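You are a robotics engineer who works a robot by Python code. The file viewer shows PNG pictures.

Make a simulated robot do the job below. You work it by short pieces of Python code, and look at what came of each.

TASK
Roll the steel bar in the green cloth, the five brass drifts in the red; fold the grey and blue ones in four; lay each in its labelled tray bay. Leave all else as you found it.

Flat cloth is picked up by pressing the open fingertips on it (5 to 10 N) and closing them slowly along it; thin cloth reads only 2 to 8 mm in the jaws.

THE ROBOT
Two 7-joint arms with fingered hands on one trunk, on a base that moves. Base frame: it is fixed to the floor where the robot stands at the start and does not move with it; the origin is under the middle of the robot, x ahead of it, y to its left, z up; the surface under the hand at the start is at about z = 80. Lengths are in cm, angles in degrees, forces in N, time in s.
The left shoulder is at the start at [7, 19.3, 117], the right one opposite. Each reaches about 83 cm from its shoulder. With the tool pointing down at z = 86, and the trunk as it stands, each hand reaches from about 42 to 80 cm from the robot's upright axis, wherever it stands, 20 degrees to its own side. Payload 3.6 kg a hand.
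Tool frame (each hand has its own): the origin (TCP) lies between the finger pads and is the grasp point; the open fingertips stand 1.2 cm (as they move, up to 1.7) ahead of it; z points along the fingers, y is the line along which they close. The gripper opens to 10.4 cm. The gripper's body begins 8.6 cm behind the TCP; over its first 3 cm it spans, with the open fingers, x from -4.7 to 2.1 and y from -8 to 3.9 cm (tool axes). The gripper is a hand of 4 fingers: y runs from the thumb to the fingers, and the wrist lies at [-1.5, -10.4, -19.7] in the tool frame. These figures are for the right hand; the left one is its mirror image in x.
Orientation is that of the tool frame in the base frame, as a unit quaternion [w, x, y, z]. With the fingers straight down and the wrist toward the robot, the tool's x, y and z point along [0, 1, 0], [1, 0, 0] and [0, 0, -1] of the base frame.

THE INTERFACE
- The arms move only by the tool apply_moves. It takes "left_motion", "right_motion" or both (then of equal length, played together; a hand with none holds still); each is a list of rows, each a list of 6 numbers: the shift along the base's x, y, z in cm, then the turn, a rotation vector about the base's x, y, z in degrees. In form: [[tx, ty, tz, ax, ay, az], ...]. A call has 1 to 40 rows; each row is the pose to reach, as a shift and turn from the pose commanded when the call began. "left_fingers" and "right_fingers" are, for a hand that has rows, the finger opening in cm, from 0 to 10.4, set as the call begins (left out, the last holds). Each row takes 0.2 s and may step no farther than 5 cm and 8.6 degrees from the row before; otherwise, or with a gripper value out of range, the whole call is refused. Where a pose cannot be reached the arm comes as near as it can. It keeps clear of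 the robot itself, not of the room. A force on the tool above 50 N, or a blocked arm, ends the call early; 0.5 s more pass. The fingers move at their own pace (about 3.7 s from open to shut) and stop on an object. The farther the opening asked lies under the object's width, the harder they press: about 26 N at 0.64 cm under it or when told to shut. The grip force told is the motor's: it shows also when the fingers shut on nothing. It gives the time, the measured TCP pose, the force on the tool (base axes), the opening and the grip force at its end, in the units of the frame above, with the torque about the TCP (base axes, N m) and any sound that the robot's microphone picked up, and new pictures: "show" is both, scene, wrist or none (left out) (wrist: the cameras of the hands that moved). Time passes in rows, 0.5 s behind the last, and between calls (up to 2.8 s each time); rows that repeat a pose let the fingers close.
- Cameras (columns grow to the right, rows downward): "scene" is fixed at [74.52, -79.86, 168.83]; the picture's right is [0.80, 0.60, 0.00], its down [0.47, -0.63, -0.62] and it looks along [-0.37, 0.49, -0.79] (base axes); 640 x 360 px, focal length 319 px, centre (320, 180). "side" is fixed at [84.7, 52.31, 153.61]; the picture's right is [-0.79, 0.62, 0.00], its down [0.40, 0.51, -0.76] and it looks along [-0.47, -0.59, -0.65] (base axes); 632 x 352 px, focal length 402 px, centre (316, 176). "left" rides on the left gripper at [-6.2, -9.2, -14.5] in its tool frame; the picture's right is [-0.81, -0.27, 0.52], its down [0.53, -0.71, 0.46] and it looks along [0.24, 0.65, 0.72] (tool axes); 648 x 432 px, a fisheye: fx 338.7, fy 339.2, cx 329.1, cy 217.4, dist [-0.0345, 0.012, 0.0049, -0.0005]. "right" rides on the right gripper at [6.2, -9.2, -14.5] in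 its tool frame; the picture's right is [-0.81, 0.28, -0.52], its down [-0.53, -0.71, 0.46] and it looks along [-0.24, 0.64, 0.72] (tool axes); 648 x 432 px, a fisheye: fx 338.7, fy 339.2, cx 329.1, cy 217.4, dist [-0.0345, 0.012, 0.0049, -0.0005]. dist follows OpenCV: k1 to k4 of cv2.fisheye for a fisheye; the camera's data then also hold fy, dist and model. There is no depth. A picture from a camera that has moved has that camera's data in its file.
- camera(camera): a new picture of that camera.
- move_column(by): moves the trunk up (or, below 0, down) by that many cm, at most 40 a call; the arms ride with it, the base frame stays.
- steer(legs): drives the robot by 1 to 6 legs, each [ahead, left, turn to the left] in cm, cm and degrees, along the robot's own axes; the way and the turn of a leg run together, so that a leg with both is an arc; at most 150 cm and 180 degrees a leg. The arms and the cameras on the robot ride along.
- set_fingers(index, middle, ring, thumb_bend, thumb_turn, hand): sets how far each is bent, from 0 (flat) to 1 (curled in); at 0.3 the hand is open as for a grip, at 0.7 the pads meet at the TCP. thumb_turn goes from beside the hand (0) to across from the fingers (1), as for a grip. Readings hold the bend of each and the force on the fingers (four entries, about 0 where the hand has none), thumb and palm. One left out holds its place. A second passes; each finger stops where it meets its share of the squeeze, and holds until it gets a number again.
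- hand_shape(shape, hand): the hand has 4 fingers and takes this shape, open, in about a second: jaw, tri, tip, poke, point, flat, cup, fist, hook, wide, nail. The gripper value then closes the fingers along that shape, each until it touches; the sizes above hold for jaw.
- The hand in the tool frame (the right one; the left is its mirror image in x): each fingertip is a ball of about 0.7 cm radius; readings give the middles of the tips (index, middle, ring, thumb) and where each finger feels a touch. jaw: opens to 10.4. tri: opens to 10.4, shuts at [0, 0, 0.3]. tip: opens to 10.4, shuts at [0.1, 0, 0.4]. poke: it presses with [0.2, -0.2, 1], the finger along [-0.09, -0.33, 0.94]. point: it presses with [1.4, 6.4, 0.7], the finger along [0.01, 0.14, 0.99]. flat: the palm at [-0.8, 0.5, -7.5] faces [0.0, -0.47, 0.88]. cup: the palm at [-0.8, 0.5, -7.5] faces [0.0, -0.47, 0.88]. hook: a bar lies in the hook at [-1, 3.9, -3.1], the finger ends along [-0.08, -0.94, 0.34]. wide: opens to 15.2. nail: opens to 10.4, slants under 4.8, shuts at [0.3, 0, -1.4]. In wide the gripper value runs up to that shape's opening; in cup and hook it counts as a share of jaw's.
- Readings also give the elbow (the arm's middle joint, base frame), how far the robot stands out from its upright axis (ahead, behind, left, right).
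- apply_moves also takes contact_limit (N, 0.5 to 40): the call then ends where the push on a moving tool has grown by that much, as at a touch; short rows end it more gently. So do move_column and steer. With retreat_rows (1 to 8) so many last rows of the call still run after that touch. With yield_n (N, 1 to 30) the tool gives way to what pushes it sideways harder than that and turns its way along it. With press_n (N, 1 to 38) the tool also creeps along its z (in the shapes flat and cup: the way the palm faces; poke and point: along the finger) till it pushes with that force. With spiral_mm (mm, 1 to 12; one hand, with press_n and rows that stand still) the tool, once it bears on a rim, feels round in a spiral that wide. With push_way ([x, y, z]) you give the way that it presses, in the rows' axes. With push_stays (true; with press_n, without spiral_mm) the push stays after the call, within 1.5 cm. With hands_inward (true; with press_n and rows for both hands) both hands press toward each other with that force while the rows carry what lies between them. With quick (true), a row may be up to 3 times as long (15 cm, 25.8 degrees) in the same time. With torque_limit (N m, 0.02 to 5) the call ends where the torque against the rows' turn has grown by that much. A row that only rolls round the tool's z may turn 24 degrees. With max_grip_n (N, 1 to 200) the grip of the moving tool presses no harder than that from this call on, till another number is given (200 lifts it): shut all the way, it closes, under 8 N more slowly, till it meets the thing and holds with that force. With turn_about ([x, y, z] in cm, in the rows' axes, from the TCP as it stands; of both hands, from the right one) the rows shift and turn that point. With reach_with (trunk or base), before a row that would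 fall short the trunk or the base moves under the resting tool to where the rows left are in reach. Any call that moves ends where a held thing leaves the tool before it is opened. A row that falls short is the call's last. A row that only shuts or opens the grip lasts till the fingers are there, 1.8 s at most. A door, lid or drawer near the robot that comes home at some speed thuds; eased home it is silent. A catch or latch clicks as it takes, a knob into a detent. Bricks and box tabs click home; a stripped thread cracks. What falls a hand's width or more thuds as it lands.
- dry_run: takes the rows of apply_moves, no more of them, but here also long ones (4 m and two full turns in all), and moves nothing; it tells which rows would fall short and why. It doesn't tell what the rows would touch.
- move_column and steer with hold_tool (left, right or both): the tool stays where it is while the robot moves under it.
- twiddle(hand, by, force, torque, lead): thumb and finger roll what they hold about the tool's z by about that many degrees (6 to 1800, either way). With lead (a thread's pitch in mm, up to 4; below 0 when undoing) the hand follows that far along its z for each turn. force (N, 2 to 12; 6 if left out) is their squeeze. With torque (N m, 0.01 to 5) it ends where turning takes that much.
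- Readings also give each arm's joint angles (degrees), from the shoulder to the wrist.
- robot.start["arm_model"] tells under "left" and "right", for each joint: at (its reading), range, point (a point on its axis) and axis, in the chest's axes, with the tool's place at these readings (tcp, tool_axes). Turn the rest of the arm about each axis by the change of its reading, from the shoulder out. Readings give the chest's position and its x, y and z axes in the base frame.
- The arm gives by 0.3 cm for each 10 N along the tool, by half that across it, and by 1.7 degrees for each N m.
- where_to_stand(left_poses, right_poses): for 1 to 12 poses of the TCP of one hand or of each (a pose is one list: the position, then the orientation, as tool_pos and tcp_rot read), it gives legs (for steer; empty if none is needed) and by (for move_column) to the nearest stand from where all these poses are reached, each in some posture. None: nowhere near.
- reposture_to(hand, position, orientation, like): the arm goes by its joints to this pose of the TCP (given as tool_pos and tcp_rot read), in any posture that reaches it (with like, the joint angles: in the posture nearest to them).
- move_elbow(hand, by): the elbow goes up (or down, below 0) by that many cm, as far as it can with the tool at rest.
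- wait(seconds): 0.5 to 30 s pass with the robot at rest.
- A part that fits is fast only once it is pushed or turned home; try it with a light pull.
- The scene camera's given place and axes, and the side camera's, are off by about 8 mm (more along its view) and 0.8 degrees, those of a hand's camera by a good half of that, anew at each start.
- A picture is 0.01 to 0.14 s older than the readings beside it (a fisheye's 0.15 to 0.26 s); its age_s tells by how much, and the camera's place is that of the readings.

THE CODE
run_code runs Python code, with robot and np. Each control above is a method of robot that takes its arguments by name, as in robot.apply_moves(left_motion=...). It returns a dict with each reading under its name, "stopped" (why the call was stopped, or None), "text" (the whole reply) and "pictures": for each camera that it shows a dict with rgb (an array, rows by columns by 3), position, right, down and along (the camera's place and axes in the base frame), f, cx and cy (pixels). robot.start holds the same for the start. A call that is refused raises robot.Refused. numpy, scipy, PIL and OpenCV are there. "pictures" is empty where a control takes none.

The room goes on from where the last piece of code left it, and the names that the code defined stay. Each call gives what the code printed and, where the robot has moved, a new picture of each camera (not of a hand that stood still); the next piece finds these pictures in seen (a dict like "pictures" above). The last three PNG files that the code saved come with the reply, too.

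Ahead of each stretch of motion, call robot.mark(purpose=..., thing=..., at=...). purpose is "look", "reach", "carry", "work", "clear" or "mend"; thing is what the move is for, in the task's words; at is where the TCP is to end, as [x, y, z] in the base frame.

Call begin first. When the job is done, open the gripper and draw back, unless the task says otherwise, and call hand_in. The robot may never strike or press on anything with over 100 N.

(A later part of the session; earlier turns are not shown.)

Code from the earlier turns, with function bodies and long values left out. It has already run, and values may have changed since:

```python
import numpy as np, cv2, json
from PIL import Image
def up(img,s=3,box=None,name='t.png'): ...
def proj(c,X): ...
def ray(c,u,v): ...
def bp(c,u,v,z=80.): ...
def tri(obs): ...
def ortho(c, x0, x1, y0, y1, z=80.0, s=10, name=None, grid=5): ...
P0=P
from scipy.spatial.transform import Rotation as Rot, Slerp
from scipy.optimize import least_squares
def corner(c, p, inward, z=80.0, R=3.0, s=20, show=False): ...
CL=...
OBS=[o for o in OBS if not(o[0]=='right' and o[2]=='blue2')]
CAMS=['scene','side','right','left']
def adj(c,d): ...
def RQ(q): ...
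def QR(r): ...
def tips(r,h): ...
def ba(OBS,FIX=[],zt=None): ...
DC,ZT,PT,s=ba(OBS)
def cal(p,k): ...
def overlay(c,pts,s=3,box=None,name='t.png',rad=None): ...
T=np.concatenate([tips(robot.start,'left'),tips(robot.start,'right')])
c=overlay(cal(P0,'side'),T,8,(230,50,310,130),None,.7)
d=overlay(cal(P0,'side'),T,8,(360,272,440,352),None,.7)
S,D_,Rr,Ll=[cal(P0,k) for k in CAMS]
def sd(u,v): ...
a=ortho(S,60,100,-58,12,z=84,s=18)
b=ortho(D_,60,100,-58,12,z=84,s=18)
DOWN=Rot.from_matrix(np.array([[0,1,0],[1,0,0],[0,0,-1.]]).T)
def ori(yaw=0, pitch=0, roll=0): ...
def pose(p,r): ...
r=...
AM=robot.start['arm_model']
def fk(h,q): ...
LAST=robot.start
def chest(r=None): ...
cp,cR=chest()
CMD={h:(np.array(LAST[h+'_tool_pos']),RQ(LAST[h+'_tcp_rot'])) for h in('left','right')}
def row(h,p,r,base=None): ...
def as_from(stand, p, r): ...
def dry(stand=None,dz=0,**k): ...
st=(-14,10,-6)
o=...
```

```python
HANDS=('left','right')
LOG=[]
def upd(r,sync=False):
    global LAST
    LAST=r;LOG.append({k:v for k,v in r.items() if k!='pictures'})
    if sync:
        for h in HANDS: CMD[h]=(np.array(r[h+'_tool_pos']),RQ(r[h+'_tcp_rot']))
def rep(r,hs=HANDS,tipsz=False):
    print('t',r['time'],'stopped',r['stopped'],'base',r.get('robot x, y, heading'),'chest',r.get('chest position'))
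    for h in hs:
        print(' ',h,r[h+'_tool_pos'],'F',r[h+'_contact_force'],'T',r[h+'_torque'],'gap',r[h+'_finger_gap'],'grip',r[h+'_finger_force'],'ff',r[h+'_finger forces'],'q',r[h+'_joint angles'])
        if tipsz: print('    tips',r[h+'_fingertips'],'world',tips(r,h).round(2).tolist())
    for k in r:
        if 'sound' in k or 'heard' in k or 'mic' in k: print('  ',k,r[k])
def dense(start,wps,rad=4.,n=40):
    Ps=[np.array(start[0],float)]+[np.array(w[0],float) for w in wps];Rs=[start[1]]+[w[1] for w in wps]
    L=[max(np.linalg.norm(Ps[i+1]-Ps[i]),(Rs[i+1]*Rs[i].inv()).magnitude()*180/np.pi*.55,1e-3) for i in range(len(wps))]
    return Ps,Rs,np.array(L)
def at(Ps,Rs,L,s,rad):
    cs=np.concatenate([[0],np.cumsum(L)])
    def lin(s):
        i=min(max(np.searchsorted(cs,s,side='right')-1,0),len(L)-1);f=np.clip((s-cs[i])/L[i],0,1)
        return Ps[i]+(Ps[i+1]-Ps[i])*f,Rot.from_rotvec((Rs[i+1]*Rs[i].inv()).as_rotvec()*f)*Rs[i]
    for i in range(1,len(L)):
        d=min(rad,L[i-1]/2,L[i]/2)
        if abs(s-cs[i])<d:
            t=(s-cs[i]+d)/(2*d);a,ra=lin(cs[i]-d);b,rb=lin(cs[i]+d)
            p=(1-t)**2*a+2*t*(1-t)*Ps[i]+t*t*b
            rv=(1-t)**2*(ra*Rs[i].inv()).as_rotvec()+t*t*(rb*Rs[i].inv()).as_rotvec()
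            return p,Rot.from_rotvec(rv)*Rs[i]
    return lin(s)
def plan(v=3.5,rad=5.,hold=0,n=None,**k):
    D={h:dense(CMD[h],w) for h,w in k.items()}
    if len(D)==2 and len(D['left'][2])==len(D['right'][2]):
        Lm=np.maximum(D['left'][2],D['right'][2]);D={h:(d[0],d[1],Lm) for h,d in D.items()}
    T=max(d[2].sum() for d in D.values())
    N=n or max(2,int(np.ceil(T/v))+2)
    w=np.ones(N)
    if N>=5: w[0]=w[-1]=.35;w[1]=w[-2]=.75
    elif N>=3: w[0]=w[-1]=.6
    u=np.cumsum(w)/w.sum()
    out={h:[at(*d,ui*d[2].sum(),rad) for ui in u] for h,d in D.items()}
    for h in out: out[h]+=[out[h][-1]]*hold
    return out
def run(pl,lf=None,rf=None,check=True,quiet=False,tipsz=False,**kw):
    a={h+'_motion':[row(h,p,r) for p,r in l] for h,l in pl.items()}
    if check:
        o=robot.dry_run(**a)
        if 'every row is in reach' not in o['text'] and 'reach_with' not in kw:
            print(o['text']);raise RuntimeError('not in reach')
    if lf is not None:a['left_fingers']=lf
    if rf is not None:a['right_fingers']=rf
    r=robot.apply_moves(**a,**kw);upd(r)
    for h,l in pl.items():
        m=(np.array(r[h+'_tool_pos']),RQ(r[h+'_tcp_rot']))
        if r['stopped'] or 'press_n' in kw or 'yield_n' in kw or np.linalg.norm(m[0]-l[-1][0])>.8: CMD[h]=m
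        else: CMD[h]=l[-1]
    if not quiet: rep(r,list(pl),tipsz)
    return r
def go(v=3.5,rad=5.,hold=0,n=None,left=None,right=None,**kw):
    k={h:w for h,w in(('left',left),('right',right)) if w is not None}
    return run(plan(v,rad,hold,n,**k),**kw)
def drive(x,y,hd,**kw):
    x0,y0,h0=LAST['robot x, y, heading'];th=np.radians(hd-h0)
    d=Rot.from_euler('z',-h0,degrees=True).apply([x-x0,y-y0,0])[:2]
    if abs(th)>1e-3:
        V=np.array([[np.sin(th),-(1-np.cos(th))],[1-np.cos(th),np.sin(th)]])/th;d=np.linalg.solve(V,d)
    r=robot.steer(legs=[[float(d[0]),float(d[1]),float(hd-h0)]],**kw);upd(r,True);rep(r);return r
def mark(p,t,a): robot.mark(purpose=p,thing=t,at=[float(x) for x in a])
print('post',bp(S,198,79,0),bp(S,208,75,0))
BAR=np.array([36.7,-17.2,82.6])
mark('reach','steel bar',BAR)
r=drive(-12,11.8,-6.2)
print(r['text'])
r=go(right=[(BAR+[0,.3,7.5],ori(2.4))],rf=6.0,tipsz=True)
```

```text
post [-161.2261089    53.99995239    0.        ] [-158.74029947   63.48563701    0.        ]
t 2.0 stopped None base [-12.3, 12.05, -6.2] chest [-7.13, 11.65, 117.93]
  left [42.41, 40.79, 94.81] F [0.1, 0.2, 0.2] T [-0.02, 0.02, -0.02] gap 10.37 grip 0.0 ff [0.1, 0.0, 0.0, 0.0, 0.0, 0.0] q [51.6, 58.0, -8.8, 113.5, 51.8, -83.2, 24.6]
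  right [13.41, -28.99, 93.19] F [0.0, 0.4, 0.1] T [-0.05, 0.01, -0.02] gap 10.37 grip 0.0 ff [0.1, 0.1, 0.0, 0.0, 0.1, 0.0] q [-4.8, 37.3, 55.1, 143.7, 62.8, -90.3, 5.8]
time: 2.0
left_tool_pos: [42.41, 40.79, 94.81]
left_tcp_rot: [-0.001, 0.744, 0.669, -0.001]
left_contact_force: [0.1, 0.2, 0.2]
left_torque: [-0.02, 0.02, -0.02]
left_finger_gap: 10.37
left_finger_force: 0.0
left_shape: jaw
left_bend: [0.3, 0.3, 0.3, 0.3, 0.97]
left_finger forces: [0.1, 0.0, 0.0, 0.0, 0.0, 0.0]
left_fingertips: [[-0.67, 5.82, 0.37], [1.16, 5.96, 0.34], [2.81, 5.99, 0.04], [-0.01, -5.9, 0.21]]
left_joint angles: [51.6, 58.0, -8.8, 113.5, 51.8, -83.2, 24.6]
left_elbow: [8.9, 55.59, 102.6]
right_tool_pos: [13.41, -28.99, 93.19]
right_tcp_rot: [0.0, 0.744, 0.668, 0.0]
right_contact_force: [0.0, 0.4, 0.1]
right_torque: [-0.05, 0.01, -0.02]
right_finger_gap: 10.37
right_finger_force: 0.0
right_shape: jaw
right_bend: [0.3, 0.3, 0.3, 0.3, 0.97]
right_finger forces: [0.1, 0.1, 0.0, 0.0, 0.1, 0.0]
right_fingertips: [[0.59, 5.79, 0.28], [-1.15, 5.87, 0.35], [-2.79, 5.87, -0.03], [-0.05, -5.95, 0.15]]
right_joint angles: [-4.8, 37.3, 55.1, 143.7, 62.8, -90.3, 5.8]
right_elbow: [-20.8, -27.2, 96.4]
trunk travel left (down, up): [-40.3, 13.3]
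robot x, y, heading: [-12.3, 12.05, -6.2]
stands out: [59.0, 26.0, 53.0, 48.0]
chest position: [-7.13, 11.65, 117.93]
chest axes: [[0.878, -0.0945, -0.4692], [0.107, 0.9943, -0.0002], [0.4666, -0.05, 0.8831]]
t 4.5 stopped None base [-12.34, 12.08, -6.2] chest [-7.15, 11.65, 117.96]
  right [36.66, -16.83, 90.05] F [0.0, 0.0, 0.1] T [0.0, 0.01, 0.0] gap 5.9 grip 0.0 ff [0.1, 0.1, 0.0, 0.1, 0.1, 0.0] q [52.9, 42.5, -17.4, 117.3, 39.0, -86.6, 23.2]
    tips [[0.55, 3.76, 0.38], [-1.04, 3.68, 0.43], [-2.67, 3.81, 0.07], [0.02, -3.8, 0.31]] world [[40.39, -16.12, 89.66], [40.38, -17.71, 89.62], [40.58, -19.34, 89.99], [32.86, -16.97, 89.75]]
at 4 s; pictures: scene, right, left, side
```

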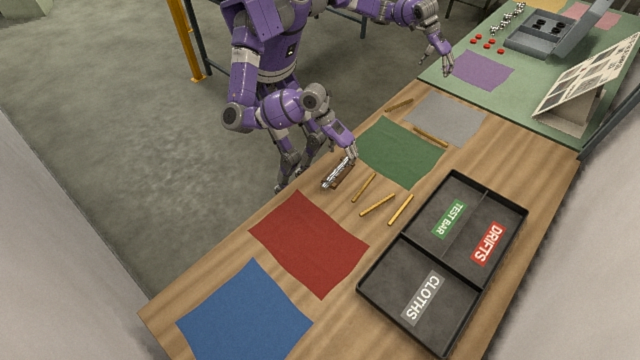

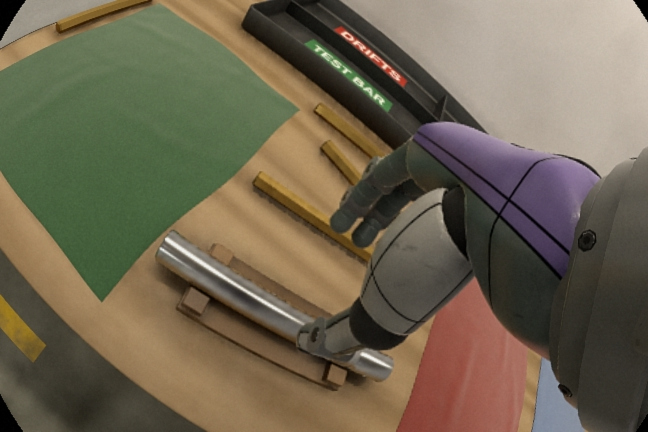

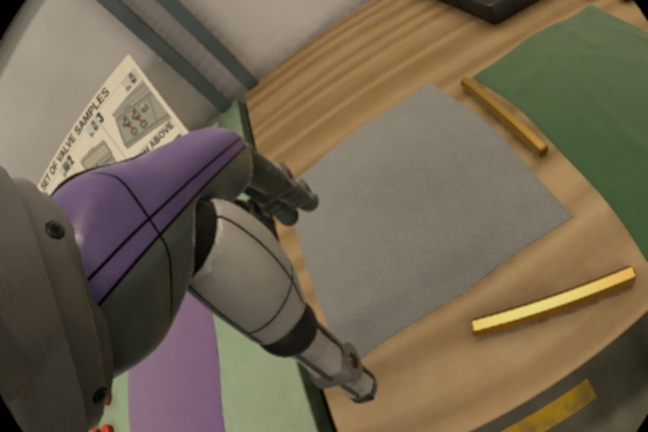

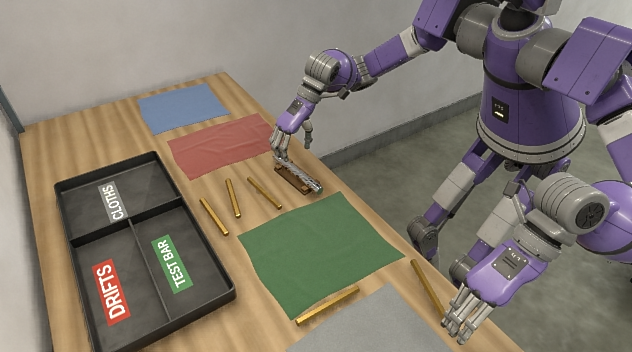

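```python
P1=dict(seen)
def addobs(p,cam,names):
    for n in names:
        pts=np.array(CL[n[:-1]]);q=PT[n]
        try:
            X=corner(cal(p,cam),q,pts.mean(0)-q,z=ZT);uv=proj(cal(p,cam),[X[0],X[1],ZT])[0]
            print(cam,n,(X-q).round(2))
            if np.linalg.norm(X-q)<1.3:OBS.append((cam,p[cam],n,uv))
        except Exception as e: print(n,'fail')
addobs(P1,'right',['green0','green1','green2']);addobs(P1,'left',['grey1','grey2','green0']);addobs(P1,'scene',['red3']);addobs(P1,'side',['grey2'])
DC,ZT,PT,s=ba(OBS)
print({k:v.round(2) for k,v in DC.items()},ZT,np.abs(s.fun).max())
for n in PT:print(n,PT[n].round(2))
def cyl(a,b,r):
    a=np.array(a,float);b=np.array(b,float);d=(b-a)/np.linalg.norm(b-a);e=np.cross(d,[0,0,1.]);e/=np.linalg.norm(e);f=np.cross(d,e)
    return [c+r*(np.cos(t)*e+np.sin(t)*f) for c in(a,b) for t in np.linspace(0,2*np.pi,16,endpoint=False)]
pts=cyl([36.25,-7.4,82.6],[37.1,-27.2,82.6],1.25)
a=overlay(cal(P1,'right'),pts,4,(130,210,420,410),None);b=overlay(cal(P0,'right'),pts,4,(0,40,290,240),None)
Image.fromarray(np.vstack([a,b])).save('a.png')
a=ortho(cal(P1,'right'),25,70,-32,25,z=ZT,s=20,name='b.png')
```

```text
right green0 [0.36 0.04]
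right green1 [ 0.29 -0.  ]
right green2 [-0.08 -0.16]
left grey1 [ 0.15 -0.1 ]
left grey2 [-0.   -0.09]
left green0 [ 0.13 -0.02]
scene red3 [-0.16 -0.06]
side grey2 [ 0.11 -0.24]
{'scene': array([ 0.2 , -0.39, -0.32, -0.07,  0.17,  0.4 ]), 'side': array([ 0.08, -0.23, -0.64,  0.04, -0.02,  0.32]), 'right': array([-0.23, -0.02,  0.04,  0.09, -0.14, -0.09]), 'left': array([ 0.3 , -0.13,  0.08, -0.01,  0.17, -0.  ])} 80.24968059772037 1.1314897528413894
blue0 [ 59.96 -62.91]
blue1 [ 56.22 -88.63]
blue2 [ 30.47 -84.57]
blue3 [ 34.14 -58.85]
green0 [63.04 16.57]
green1 [60.4  -9.23]
green2 [30.64 -5.73]
green3 [33.33 19.94]
grey0 [68.66 46.71]
grey1 [67.39 20.77]
grey2 [41.1  22.47]
grey3 [42.58 48.8 ]
red0 [ 60.39 -35.12]
red1 [ 58.06 -57.05]
red2 [ 26.64 -53.47]
red3 [ 28.95 -31.51]
at 4 s; pictures: a.png, b.png
```

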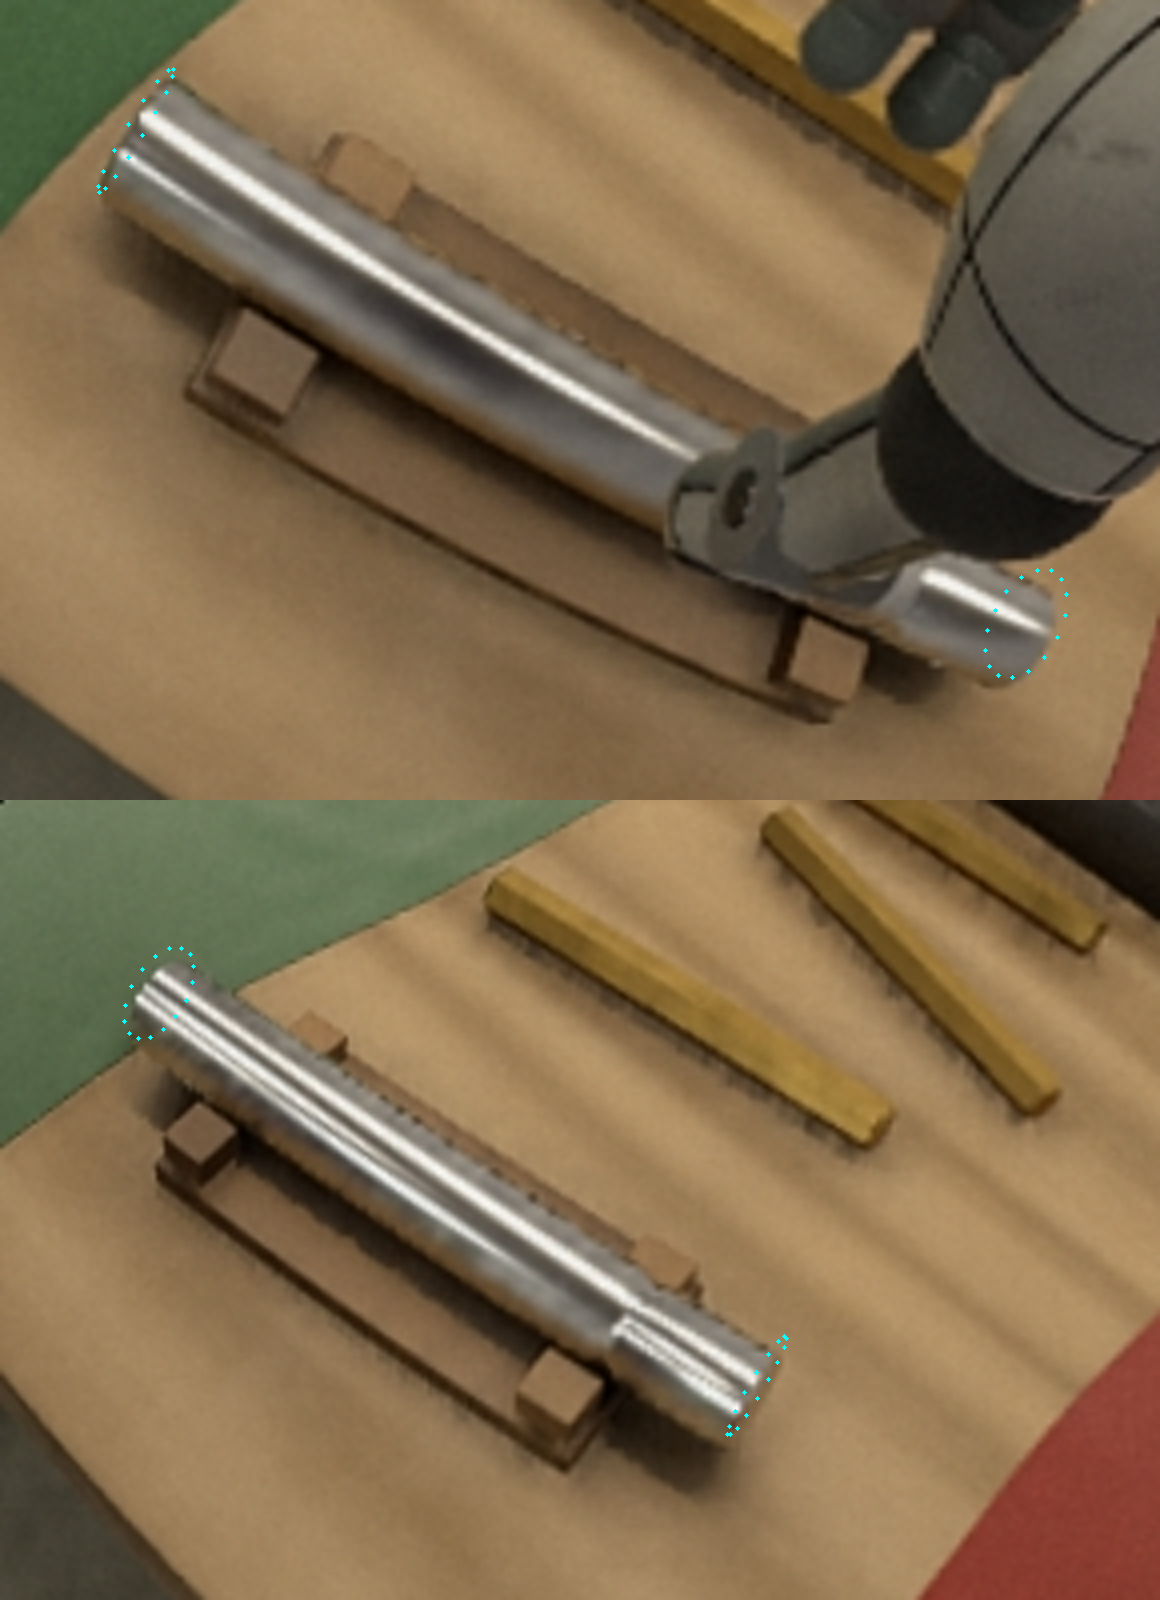

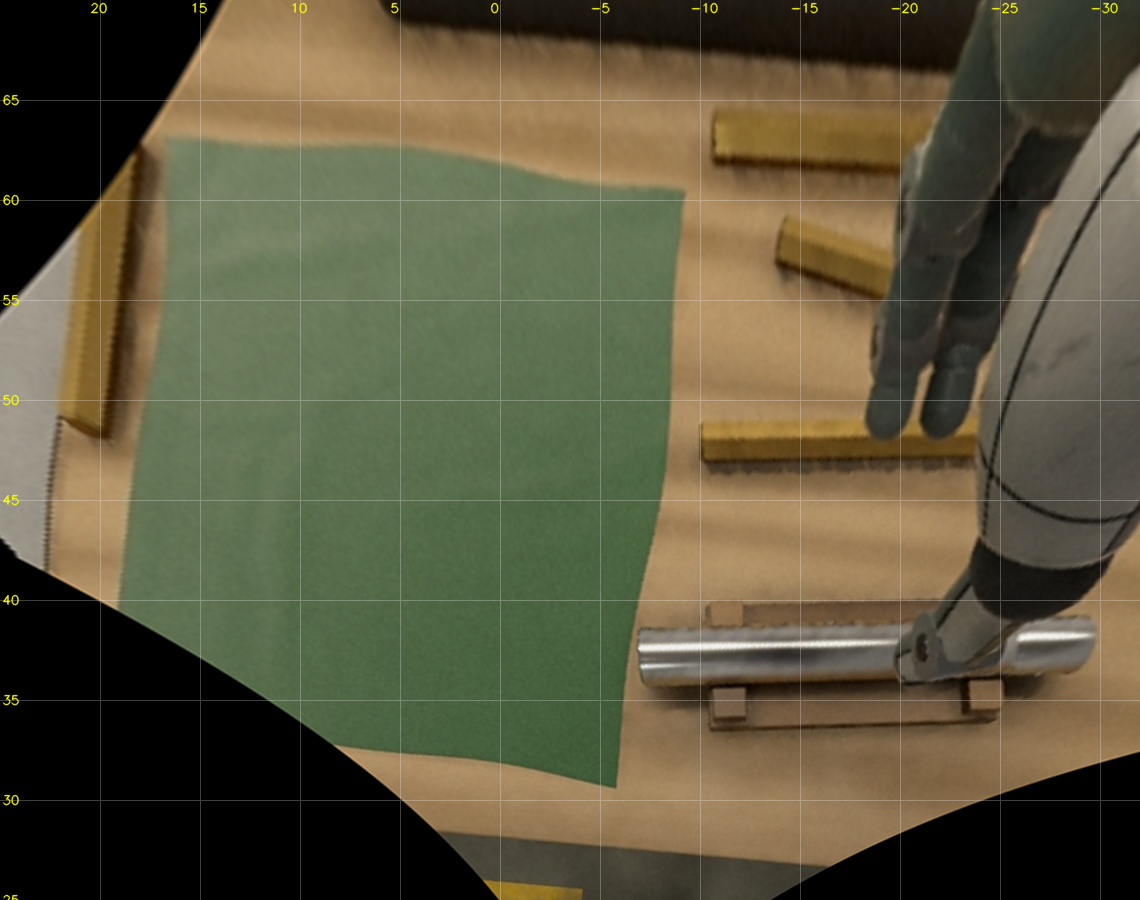

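```python
BAR=np.array([36.5,-17.3,82.55])
g=BAR+[0,.3,.15]
mark('reach','steel bar',g)
r=go(right=[(g,ori(2.4))],v=2.2,rf=4.5,tipsz=True)
r=go(right=[(g,ori(2.4))],n=1,rf=0.,tipsz=True,show='wrist')
```

```text
t 6.1 stopped None base [-12.34, 12.08, -6.2] chest [-7.14, 11.66, 117.96]
  right [36.49, -17.01, 82.67] F [0.1, 0.1, 0.3] T [-0.01, 0.03, 0.0] gap 4.32 grip 0.1 ff [0.1, 0.1, 0.0, 0.0, 0.0, 0.0] q [44.6, 41.1, -19.1, 112.4, 33.3, -75.1, 21.3]
    tips [[0.58, 2.85, 0.41], [-1.06, 2.89, 0.46], [-2.75, 2.95, -0.02], [-0.06, -3.18, 0.33]] world [[39.31, -16.31, 82.25], [39.42, -17.95, 82.21], [39.55, -19.63, 82.7], [33.31, -17.21, 82.35]]
t 7.8 stopped None base [-12.34, 12.08, -6.2] chest [-7.15, 11.65, 117.96]
  right [36.48, -17.04, 82.72] F [0.0, -0.6, 1.2] T [0.01, 0.02, 0.03] gap 1.4 grip 26.3 ff [15.2, 5.8, 4.8, 0.0, 26.0, 0.0] q [44.6, 41.1, -19.1, 112.4, 33.3, -75.1, 21.2]
    tips [[0.8, 1.58, 0.55], [-1.05, 1.48, 0.33], [-2.72, 1.39, 0.15], [-0.09, -1.87, 0.3]] world [[38.02, -16.18, 82.17], [38.0, -18.03, 82.4], [37.98, -19.7, 82.59], [34.62, -17.21, 82.42]]
at 8 s; pictures: scene, right, side
```

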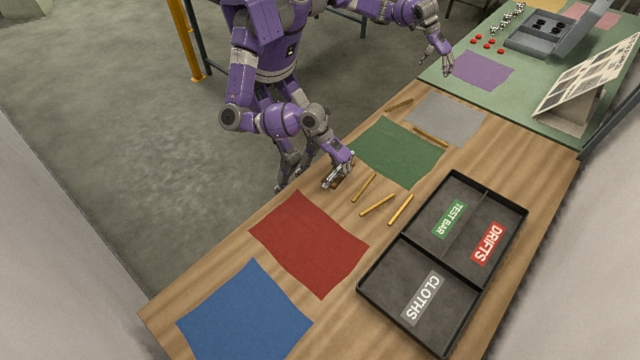

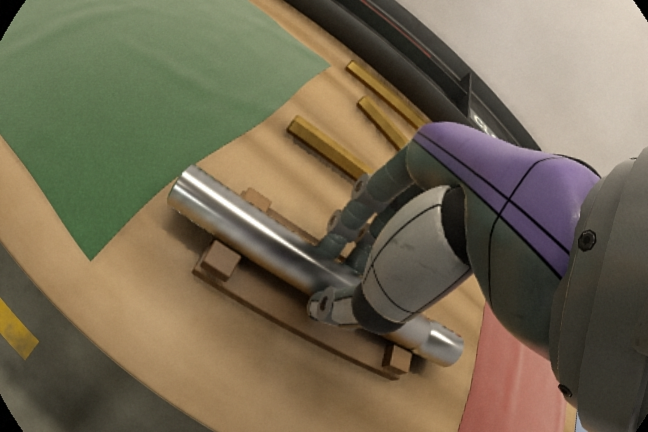

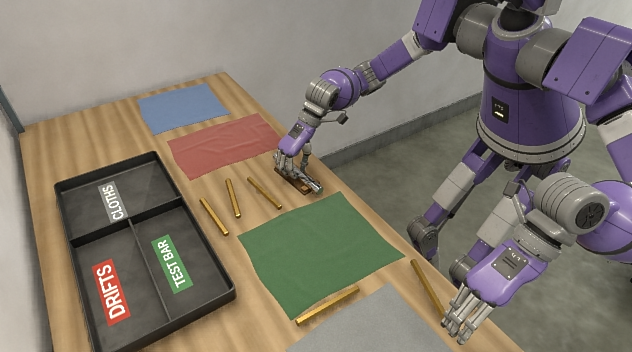

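```python
GY=-6.1
def frame(o,yaw):
    c,s=np.cos(np.radians(yaw)),np.sin(np.radians(yaw))
    return lambda u,w,z: np.array([o[0]+c*u-s*w,o[1]+s*u+c*w,z])
G=frame((32.0,6.9),GY)
t=G(12,.3,83.2)
mark('carry','steel bar',G(12,.3,81.7))
r=go(right=[(g+[0,0,4.5],ori(2.4)),(G(12,.3,87),ori(GY)),(t,ori(GY))],v=3,rad=3,tipsz=True)
```

```text
t 8.9 stopped stopped in row 4 (right hand): the held thing left the tool; the commanded pose is now the measured one base [-12.33, 12.08, -6.2] chest [-7.13, 11.69, 117.96]
  right [37.27, -14.56, 87.1] F [-0.2, 0.1, 0.0] T [-0.01, -0.03, -0.02] gap 0.0 grip 3.7 ff [0.1, 0.0, 0.1, 0.0, 0.0, 0.1] q [51.2, 38.7, -20.7, 116.0, 33.0, -84.2, 25.2]
    tips [[0.56, 0.81, 0.38], [-1.14, 0.69, 0.49], [-2.8, 0.61, 0.01], [-0.03, -0.63, 0.28]] world [[38.07, -13.98, 86.72], [37.99, -15.68, 86.61], [37.95, -17.34, 87.09], [36.64, -14.61, 86.82]]
at 9 s; pictures: scene, right, side
```

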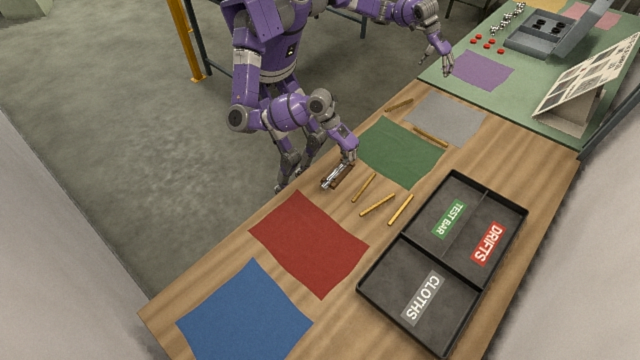

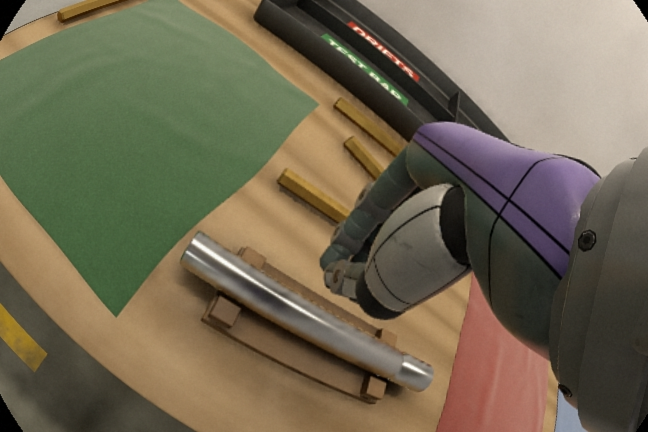

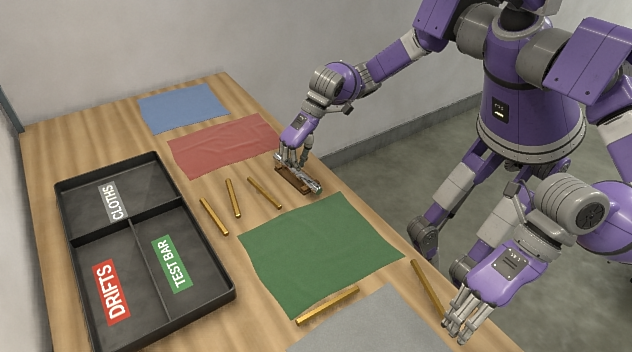

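```python
P2=dict(seen)
pts=cyl([36.1,-7.5,82.45],[36.9,-27.3,82.45],1.2)
a=overlay(cal(P1,'right'),pts,4,(130,210,450,410),None);b=overlay(cal(P2,'right'),pts,4,(130,210,450,410),None)
Image.fromarray(np.vstack([a,b])).save('a.png')
a=overlay(cal(P0,'side'),pts,10,(260,140,340,205),None);b=overlay(cal(P2,'side'),pts,10,(260,140,340,205),None)
c=overlay(cal(P0,'scene'),pts,10,(300,135,380,200),None);d=overlay(cal(P2,'scene'),pts,10,(300,135,380,200),None)
Image.fromarray(np.vstack([np.hstack([a,b]),np.hstack([c,d])])).save('b.png')
print(r['text'])
```

```text
time: 8.9
left_tool_pos: [42.41, 40.83, 94.79]
left_tcp_rot: [-0.001, 0.744, 0.669, -0.001]
left_contact_force: [0.2, 0.0, 0.0]
left_torque: [0.0, 0.03, 0.0]
left_finger_gap: 10.37
left_finger_force: 0.0
left_shape: jaw
left_bend: [0.3, 0.3, 0.3, 0.3, 0.97]
left_finger forces: [0.1, 0.1, 0.0, 0.1, 0.0, 0.0]
left_fingertips: [[-0.67, 5.82, 0.37], [1.16, 5.96, 0.34], [2.81, 5.99, 0.04], [-0.01, -5.9, 0.21]]
left_joint angles: [51.6, 58.0, -8.8, 113.5, 51.7, -83.1, 24.6]
left_elbow: [8.8, 55.7, 102.7]
right_tool_pos: [37.27, -14.56, 87.1]
right_tcp_rot: [0.001, 0.698, 0.716, 0.001]
right_contact_force: [-0.2, 0.1, 0.0]
right_torque: [-0.01, -0.03, -0.02]
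right_finger_gap: 0.0
right_finger_force: 3.7
right_shape: jaw
right_bend: [0.69, 0.7, 0.7, 0.7, 1.0]
right_finger forces: [0.1, 0.0, 0.1, 0.0, 0.0, 0.1]
right_fingertips: [[0.56, 0.81, 0.38], [-1.14, 0.69, 0.49], [-2.8, 0.61, 0.01], [-0.03, -0.63, 0.28]]
right_joint angles: [51.2, 38.7, -20.7, 116.0, 33.0, -84.2, 25.2]
right_elbow: [2.8, -27.6, 95.1]
right joints allow a turn about the tool's z of: [110.0, -200.0]
trunk travel left (down, up): [-40.3, 13.3]
robot x, y, heading: [-12.33, 12.08, -6.2]
stands out: [59.0, 26.0, 53.0, 46.0]
chest position: [-7.13, 11.69, 117.96]
chest axes: [[0.878, -0.0947, -0.4692], [0.1071, 0.9943, -0.0002], [0.4665, -0.05, 0.8831]]
stopped in row 4 (right hand): the held thing left the tool; the commanded pose is now the measured one
at 9 s; pictures: a.png, b.png
```

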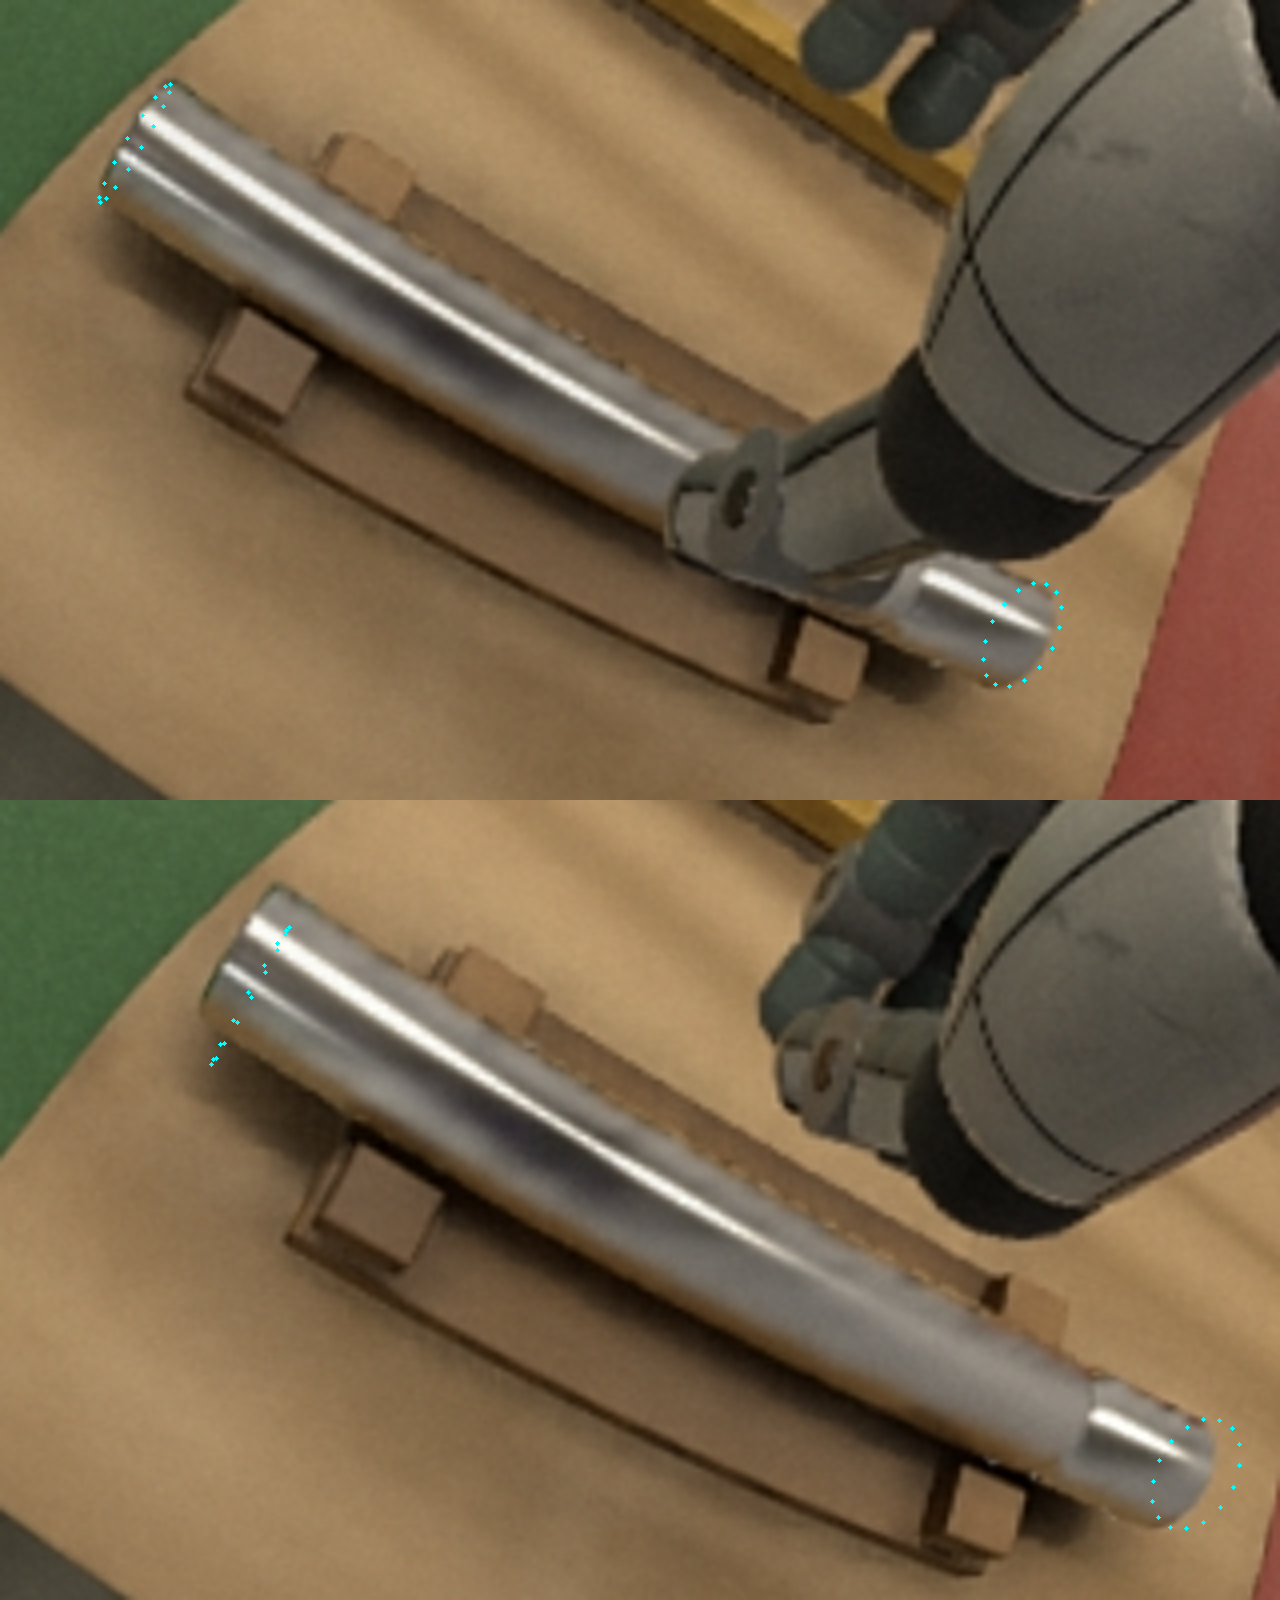

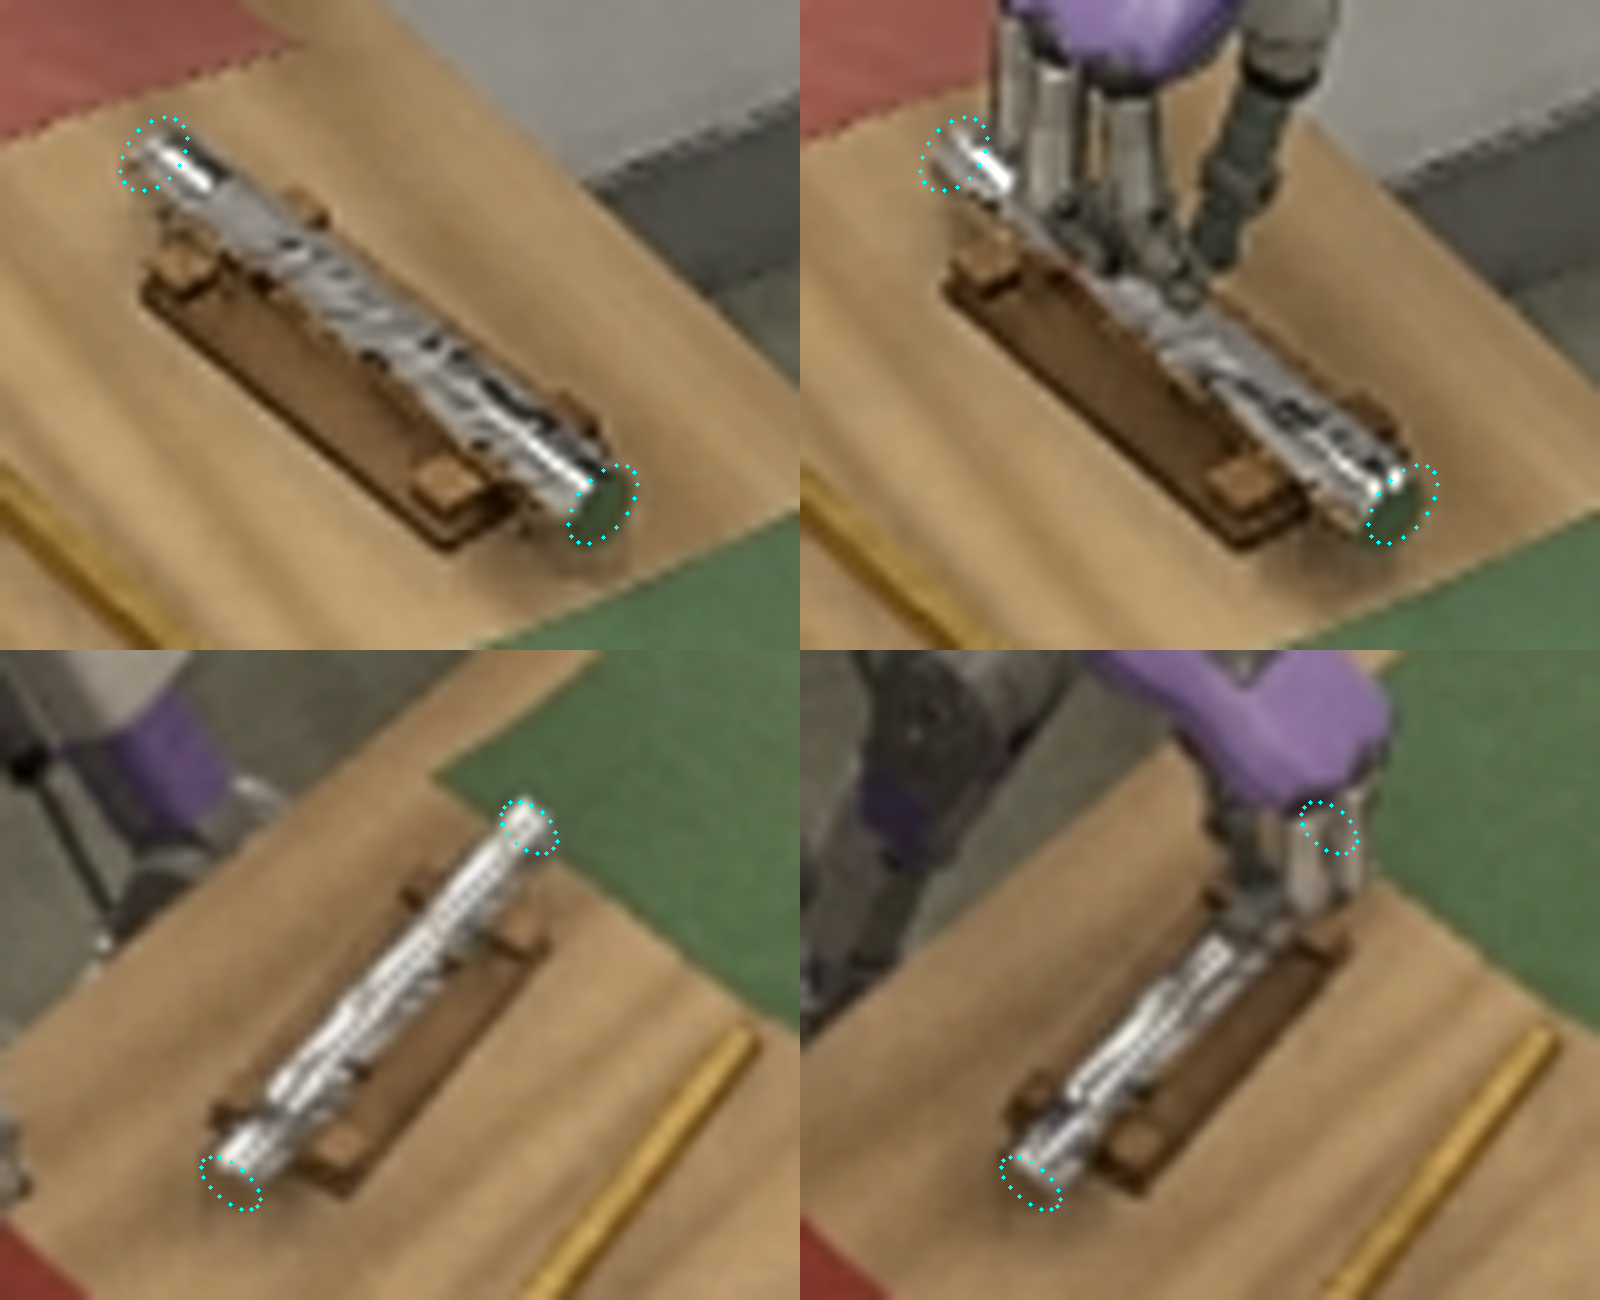

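```python
g=np.array([36.6,-17.1,81.95])
mark('mend','steel bar',g)
r=go(right=[(g+[0,0,4.6],ori(2.4))],n=6,rf=4.5,quiet=True)
r=go(right=[(g,ori(2.4))],v=1.8,tipsz=True)
r=go(right=[(g,ori(2.4))],n=1,rf=0.,tipsz=True)
mark('carry','steel bar',G(12,.3,81.3))
r=go(right=[(g+[0,0,3.],ori(2.4))],n=6,tipsz=True)
```

```text
t 11.9 stopped None base [-12.34, 12.08, -6.2] chest [-7.15, 11.66, 117.96]
  right [36.61, -17.14, 81.99] F [-0.3, 0.4, 1.5] T [-0.02, 0.04, -0.02] gap 4.32 grip 0.1 ff [0.1, 0.0, 0.0, 0.1, 1.2, 0.0] q [43.9, 40.9, -18.9, 111.4, 33.1, -73.5, 20.6]
    tips [[0.58, 2.94, 0.41], [-1.09, 3.01, 0.36], [-2.85, 3.08, -0.06], [-0.08, -3.13, 0.35]] world [[39.52, -16.44, 81.59], [39.66, -18.1, 81.64], [39.81, -19.86, 82.06], [33.49, -17.35, 81.63]]
t 13.4 stopped None base [-12.34, 12.08, -6.3] chest [-7.18, 11.65, 117.96]
  right [36.49, -17.2, 81.92] F [-2.0, -0.9, 0.2] T [0.05, -0.02, -0.01] gap 2.45 grip 25.8 ff [14.0, 3.2, 2.3, 0.0, 21.1, 0.1] q [43.6, 41.0, -18.8, 111.5, 33.1, -73.4, 20.7]
    tips [[0.62, 1.87, 0.28], [-1.12, 1.74, 0.14], [-2.7, 1.81, 0.07], [0.06, -1.58, 0.21]] world [[38.33, -16.5, 81.65], [38.28, -18.25, 81.78], [38.41, -19.82, 81.86], [34.91, -17.21, 81.71]]
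t 14.9 stopped None base [-12.34, 12.08, -6.2] chest [-7.09, 11.63, 117.95]
  right [36.62, -17.15, 84.91] F [0.2, 0.0, -7.3] T [0.02, 0.06, 0.0] gap 2.34 grip 25.6 ff [13.9, 4.3, 2.3, 0.0, 20.3, 0.0] q [46.6, 41.7, -18.0, 114.0, 35.4, -78.3, 21.5]
    tips [[0.65, 1.75, 0.35], [-1.12, 1.74, 0.14], [-2.7, 1.81, 0.07], [0.09, -1.61, 0.21]] world [[38.34, -16.43, 84.56], [38.41, -18.2, 84.77], [38.54, -19.77, 84.84], [35.01, -17.13, 84.7]]
at 15 s; pictures: scene, right, side
```

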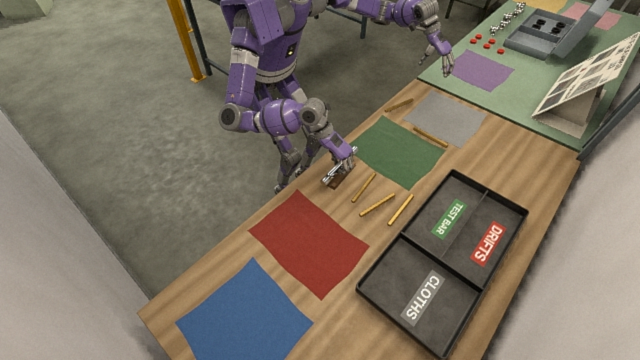

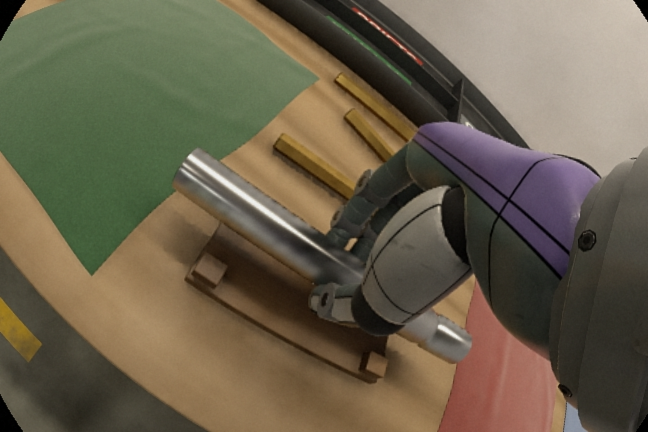

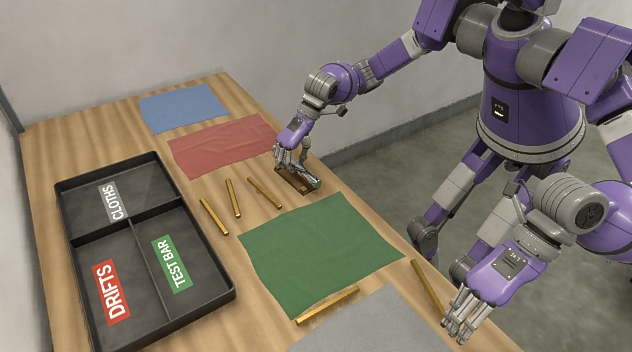

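```python
t=G(12,.3,82.3)
r=go(right=[(G(11.5,-2,85.5),ori(GY)),(t,ori(GY))],v=2.6,rad=3,tipsz=True)
```

```text
t 17.8 stopped None base [-12.33, 12.08, -6.2] chest [-7.09, 11.65, 117.99]
  right [43.94, 5.86, 82.23] F [0.0, 0.0, -7.1] T [0.0, 0.02, -0.01] gap 2.34 grip 26.1 ff [14.4, 4.3, 1.6, 0.0, 20.2, 0.0] q [64.9, 8.8, -45.4, 93.2, 6.5, -86.9, 45.2]
    tips [[0.4, 1.7, 0.34], [-1.12, 1.74, 0.14], [-2.71, 1.66, 0.01], [0.09, -1.61, 0.21]] world [[45.67, 6.09, 81.88], [45.56, 4.57, 82.08], [45.32, 3.0, 82.21], [42.35, 6.11, 82.03]]
at 18 s; pictures: scene, right, side
```

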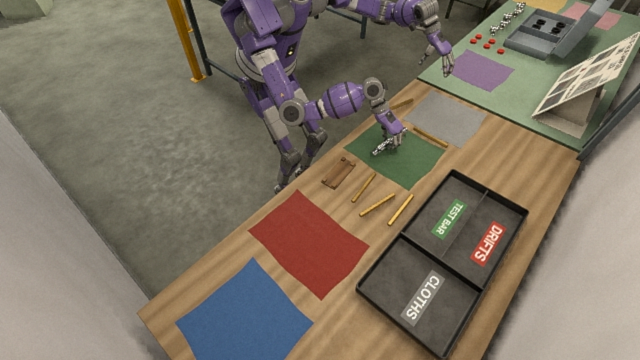

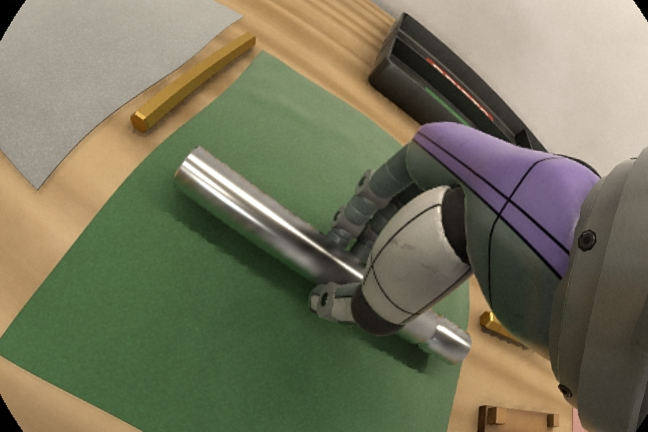

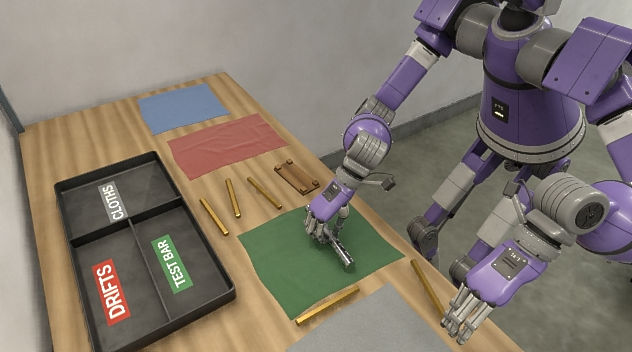

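```python
P3=dict(seen)
zc=82.9
a=ortho(cal(P3,'right'),28,66,-14,24,z=zc,s=16);b=ortho(cal(P3,'side'),28,66,-14,24,z=zc,s=16);c=ortho(cal(P3,'scene'),28,66,-14,24,z=zc,s=16)
Image.fromarray(np.hstack([a,b,c])).save('a.png')
```

```text
at 18 s; pictures: a.png
```

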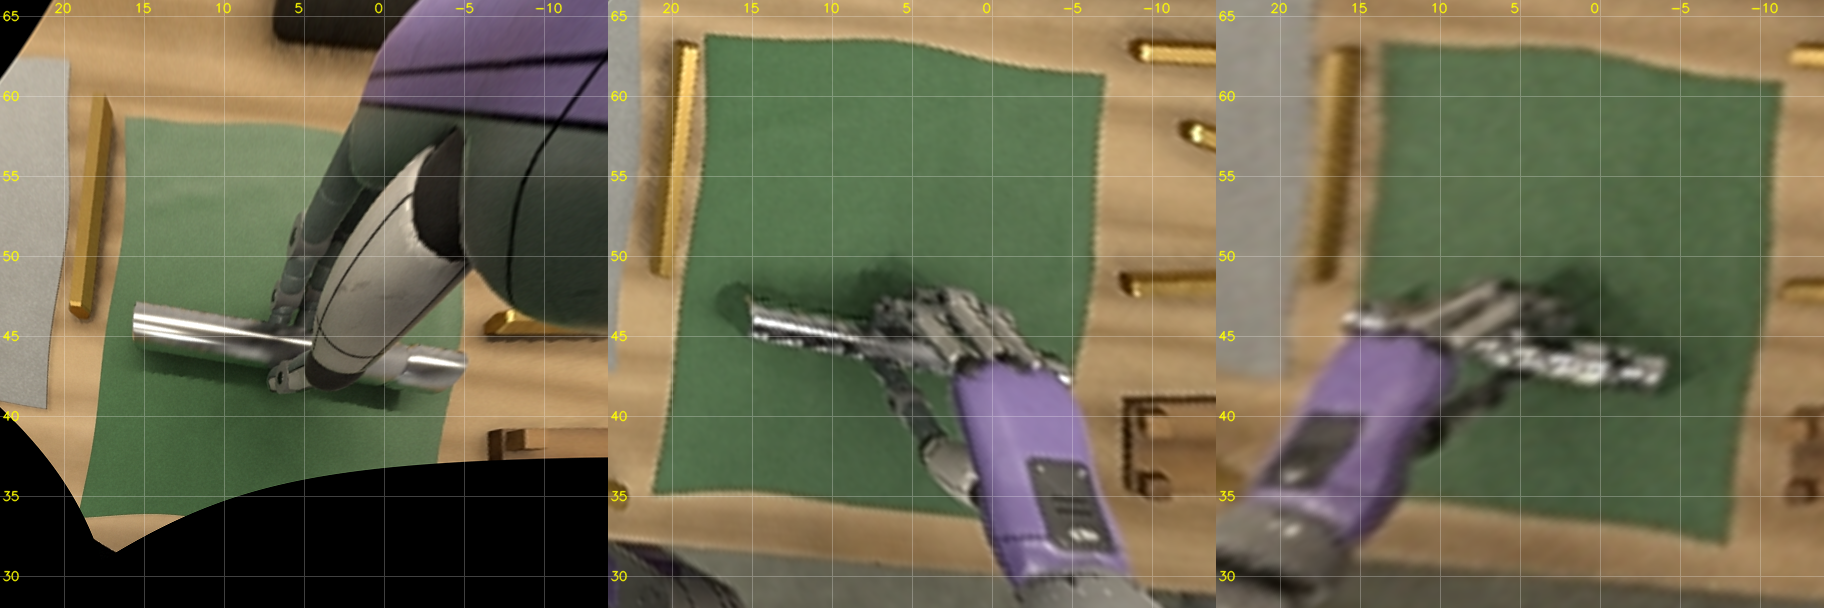

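```python
r=go(right=[(G(11.8,.15,80.7),ori(GY+2.2))],n=6,contact_limit=6,tipsz=True)
```

```text
t 19.6 stopped stopped in row 6 (right hand): the force on the tool changed by as much as was asked; the commanded pose now lies on the row's line, as far along as the tool got base [-12.34, 12.08, -6.2] chest [-7.14, 11.65, 117.99]
  right [43.79, 5.77, 81.27] F [-0.1, -0.3, -3.0] T [0.03, 0.02, 0.05] gap 1.91 grip 26.2 ff [14.2, 6.4, 2.5, 0.0, 23.7, 0.0] q [64.0, 9.5, -45.7, 92.9, 6.6, -84.7, 44.0]
    tips [[0.44, 1.76, 0.43], [-1.14, 1.8, 0.25], [-2.71, 1.66, 0.01], [0.28, -1.49, 0.22]] world [[45.58, 6.08, 80.84], [45.5, 4.5, 81.02], [45.24, 2.94, 81.27], [42.33, 6.16, 81.05]]
at 20 s; pictures: scene, right, side
```

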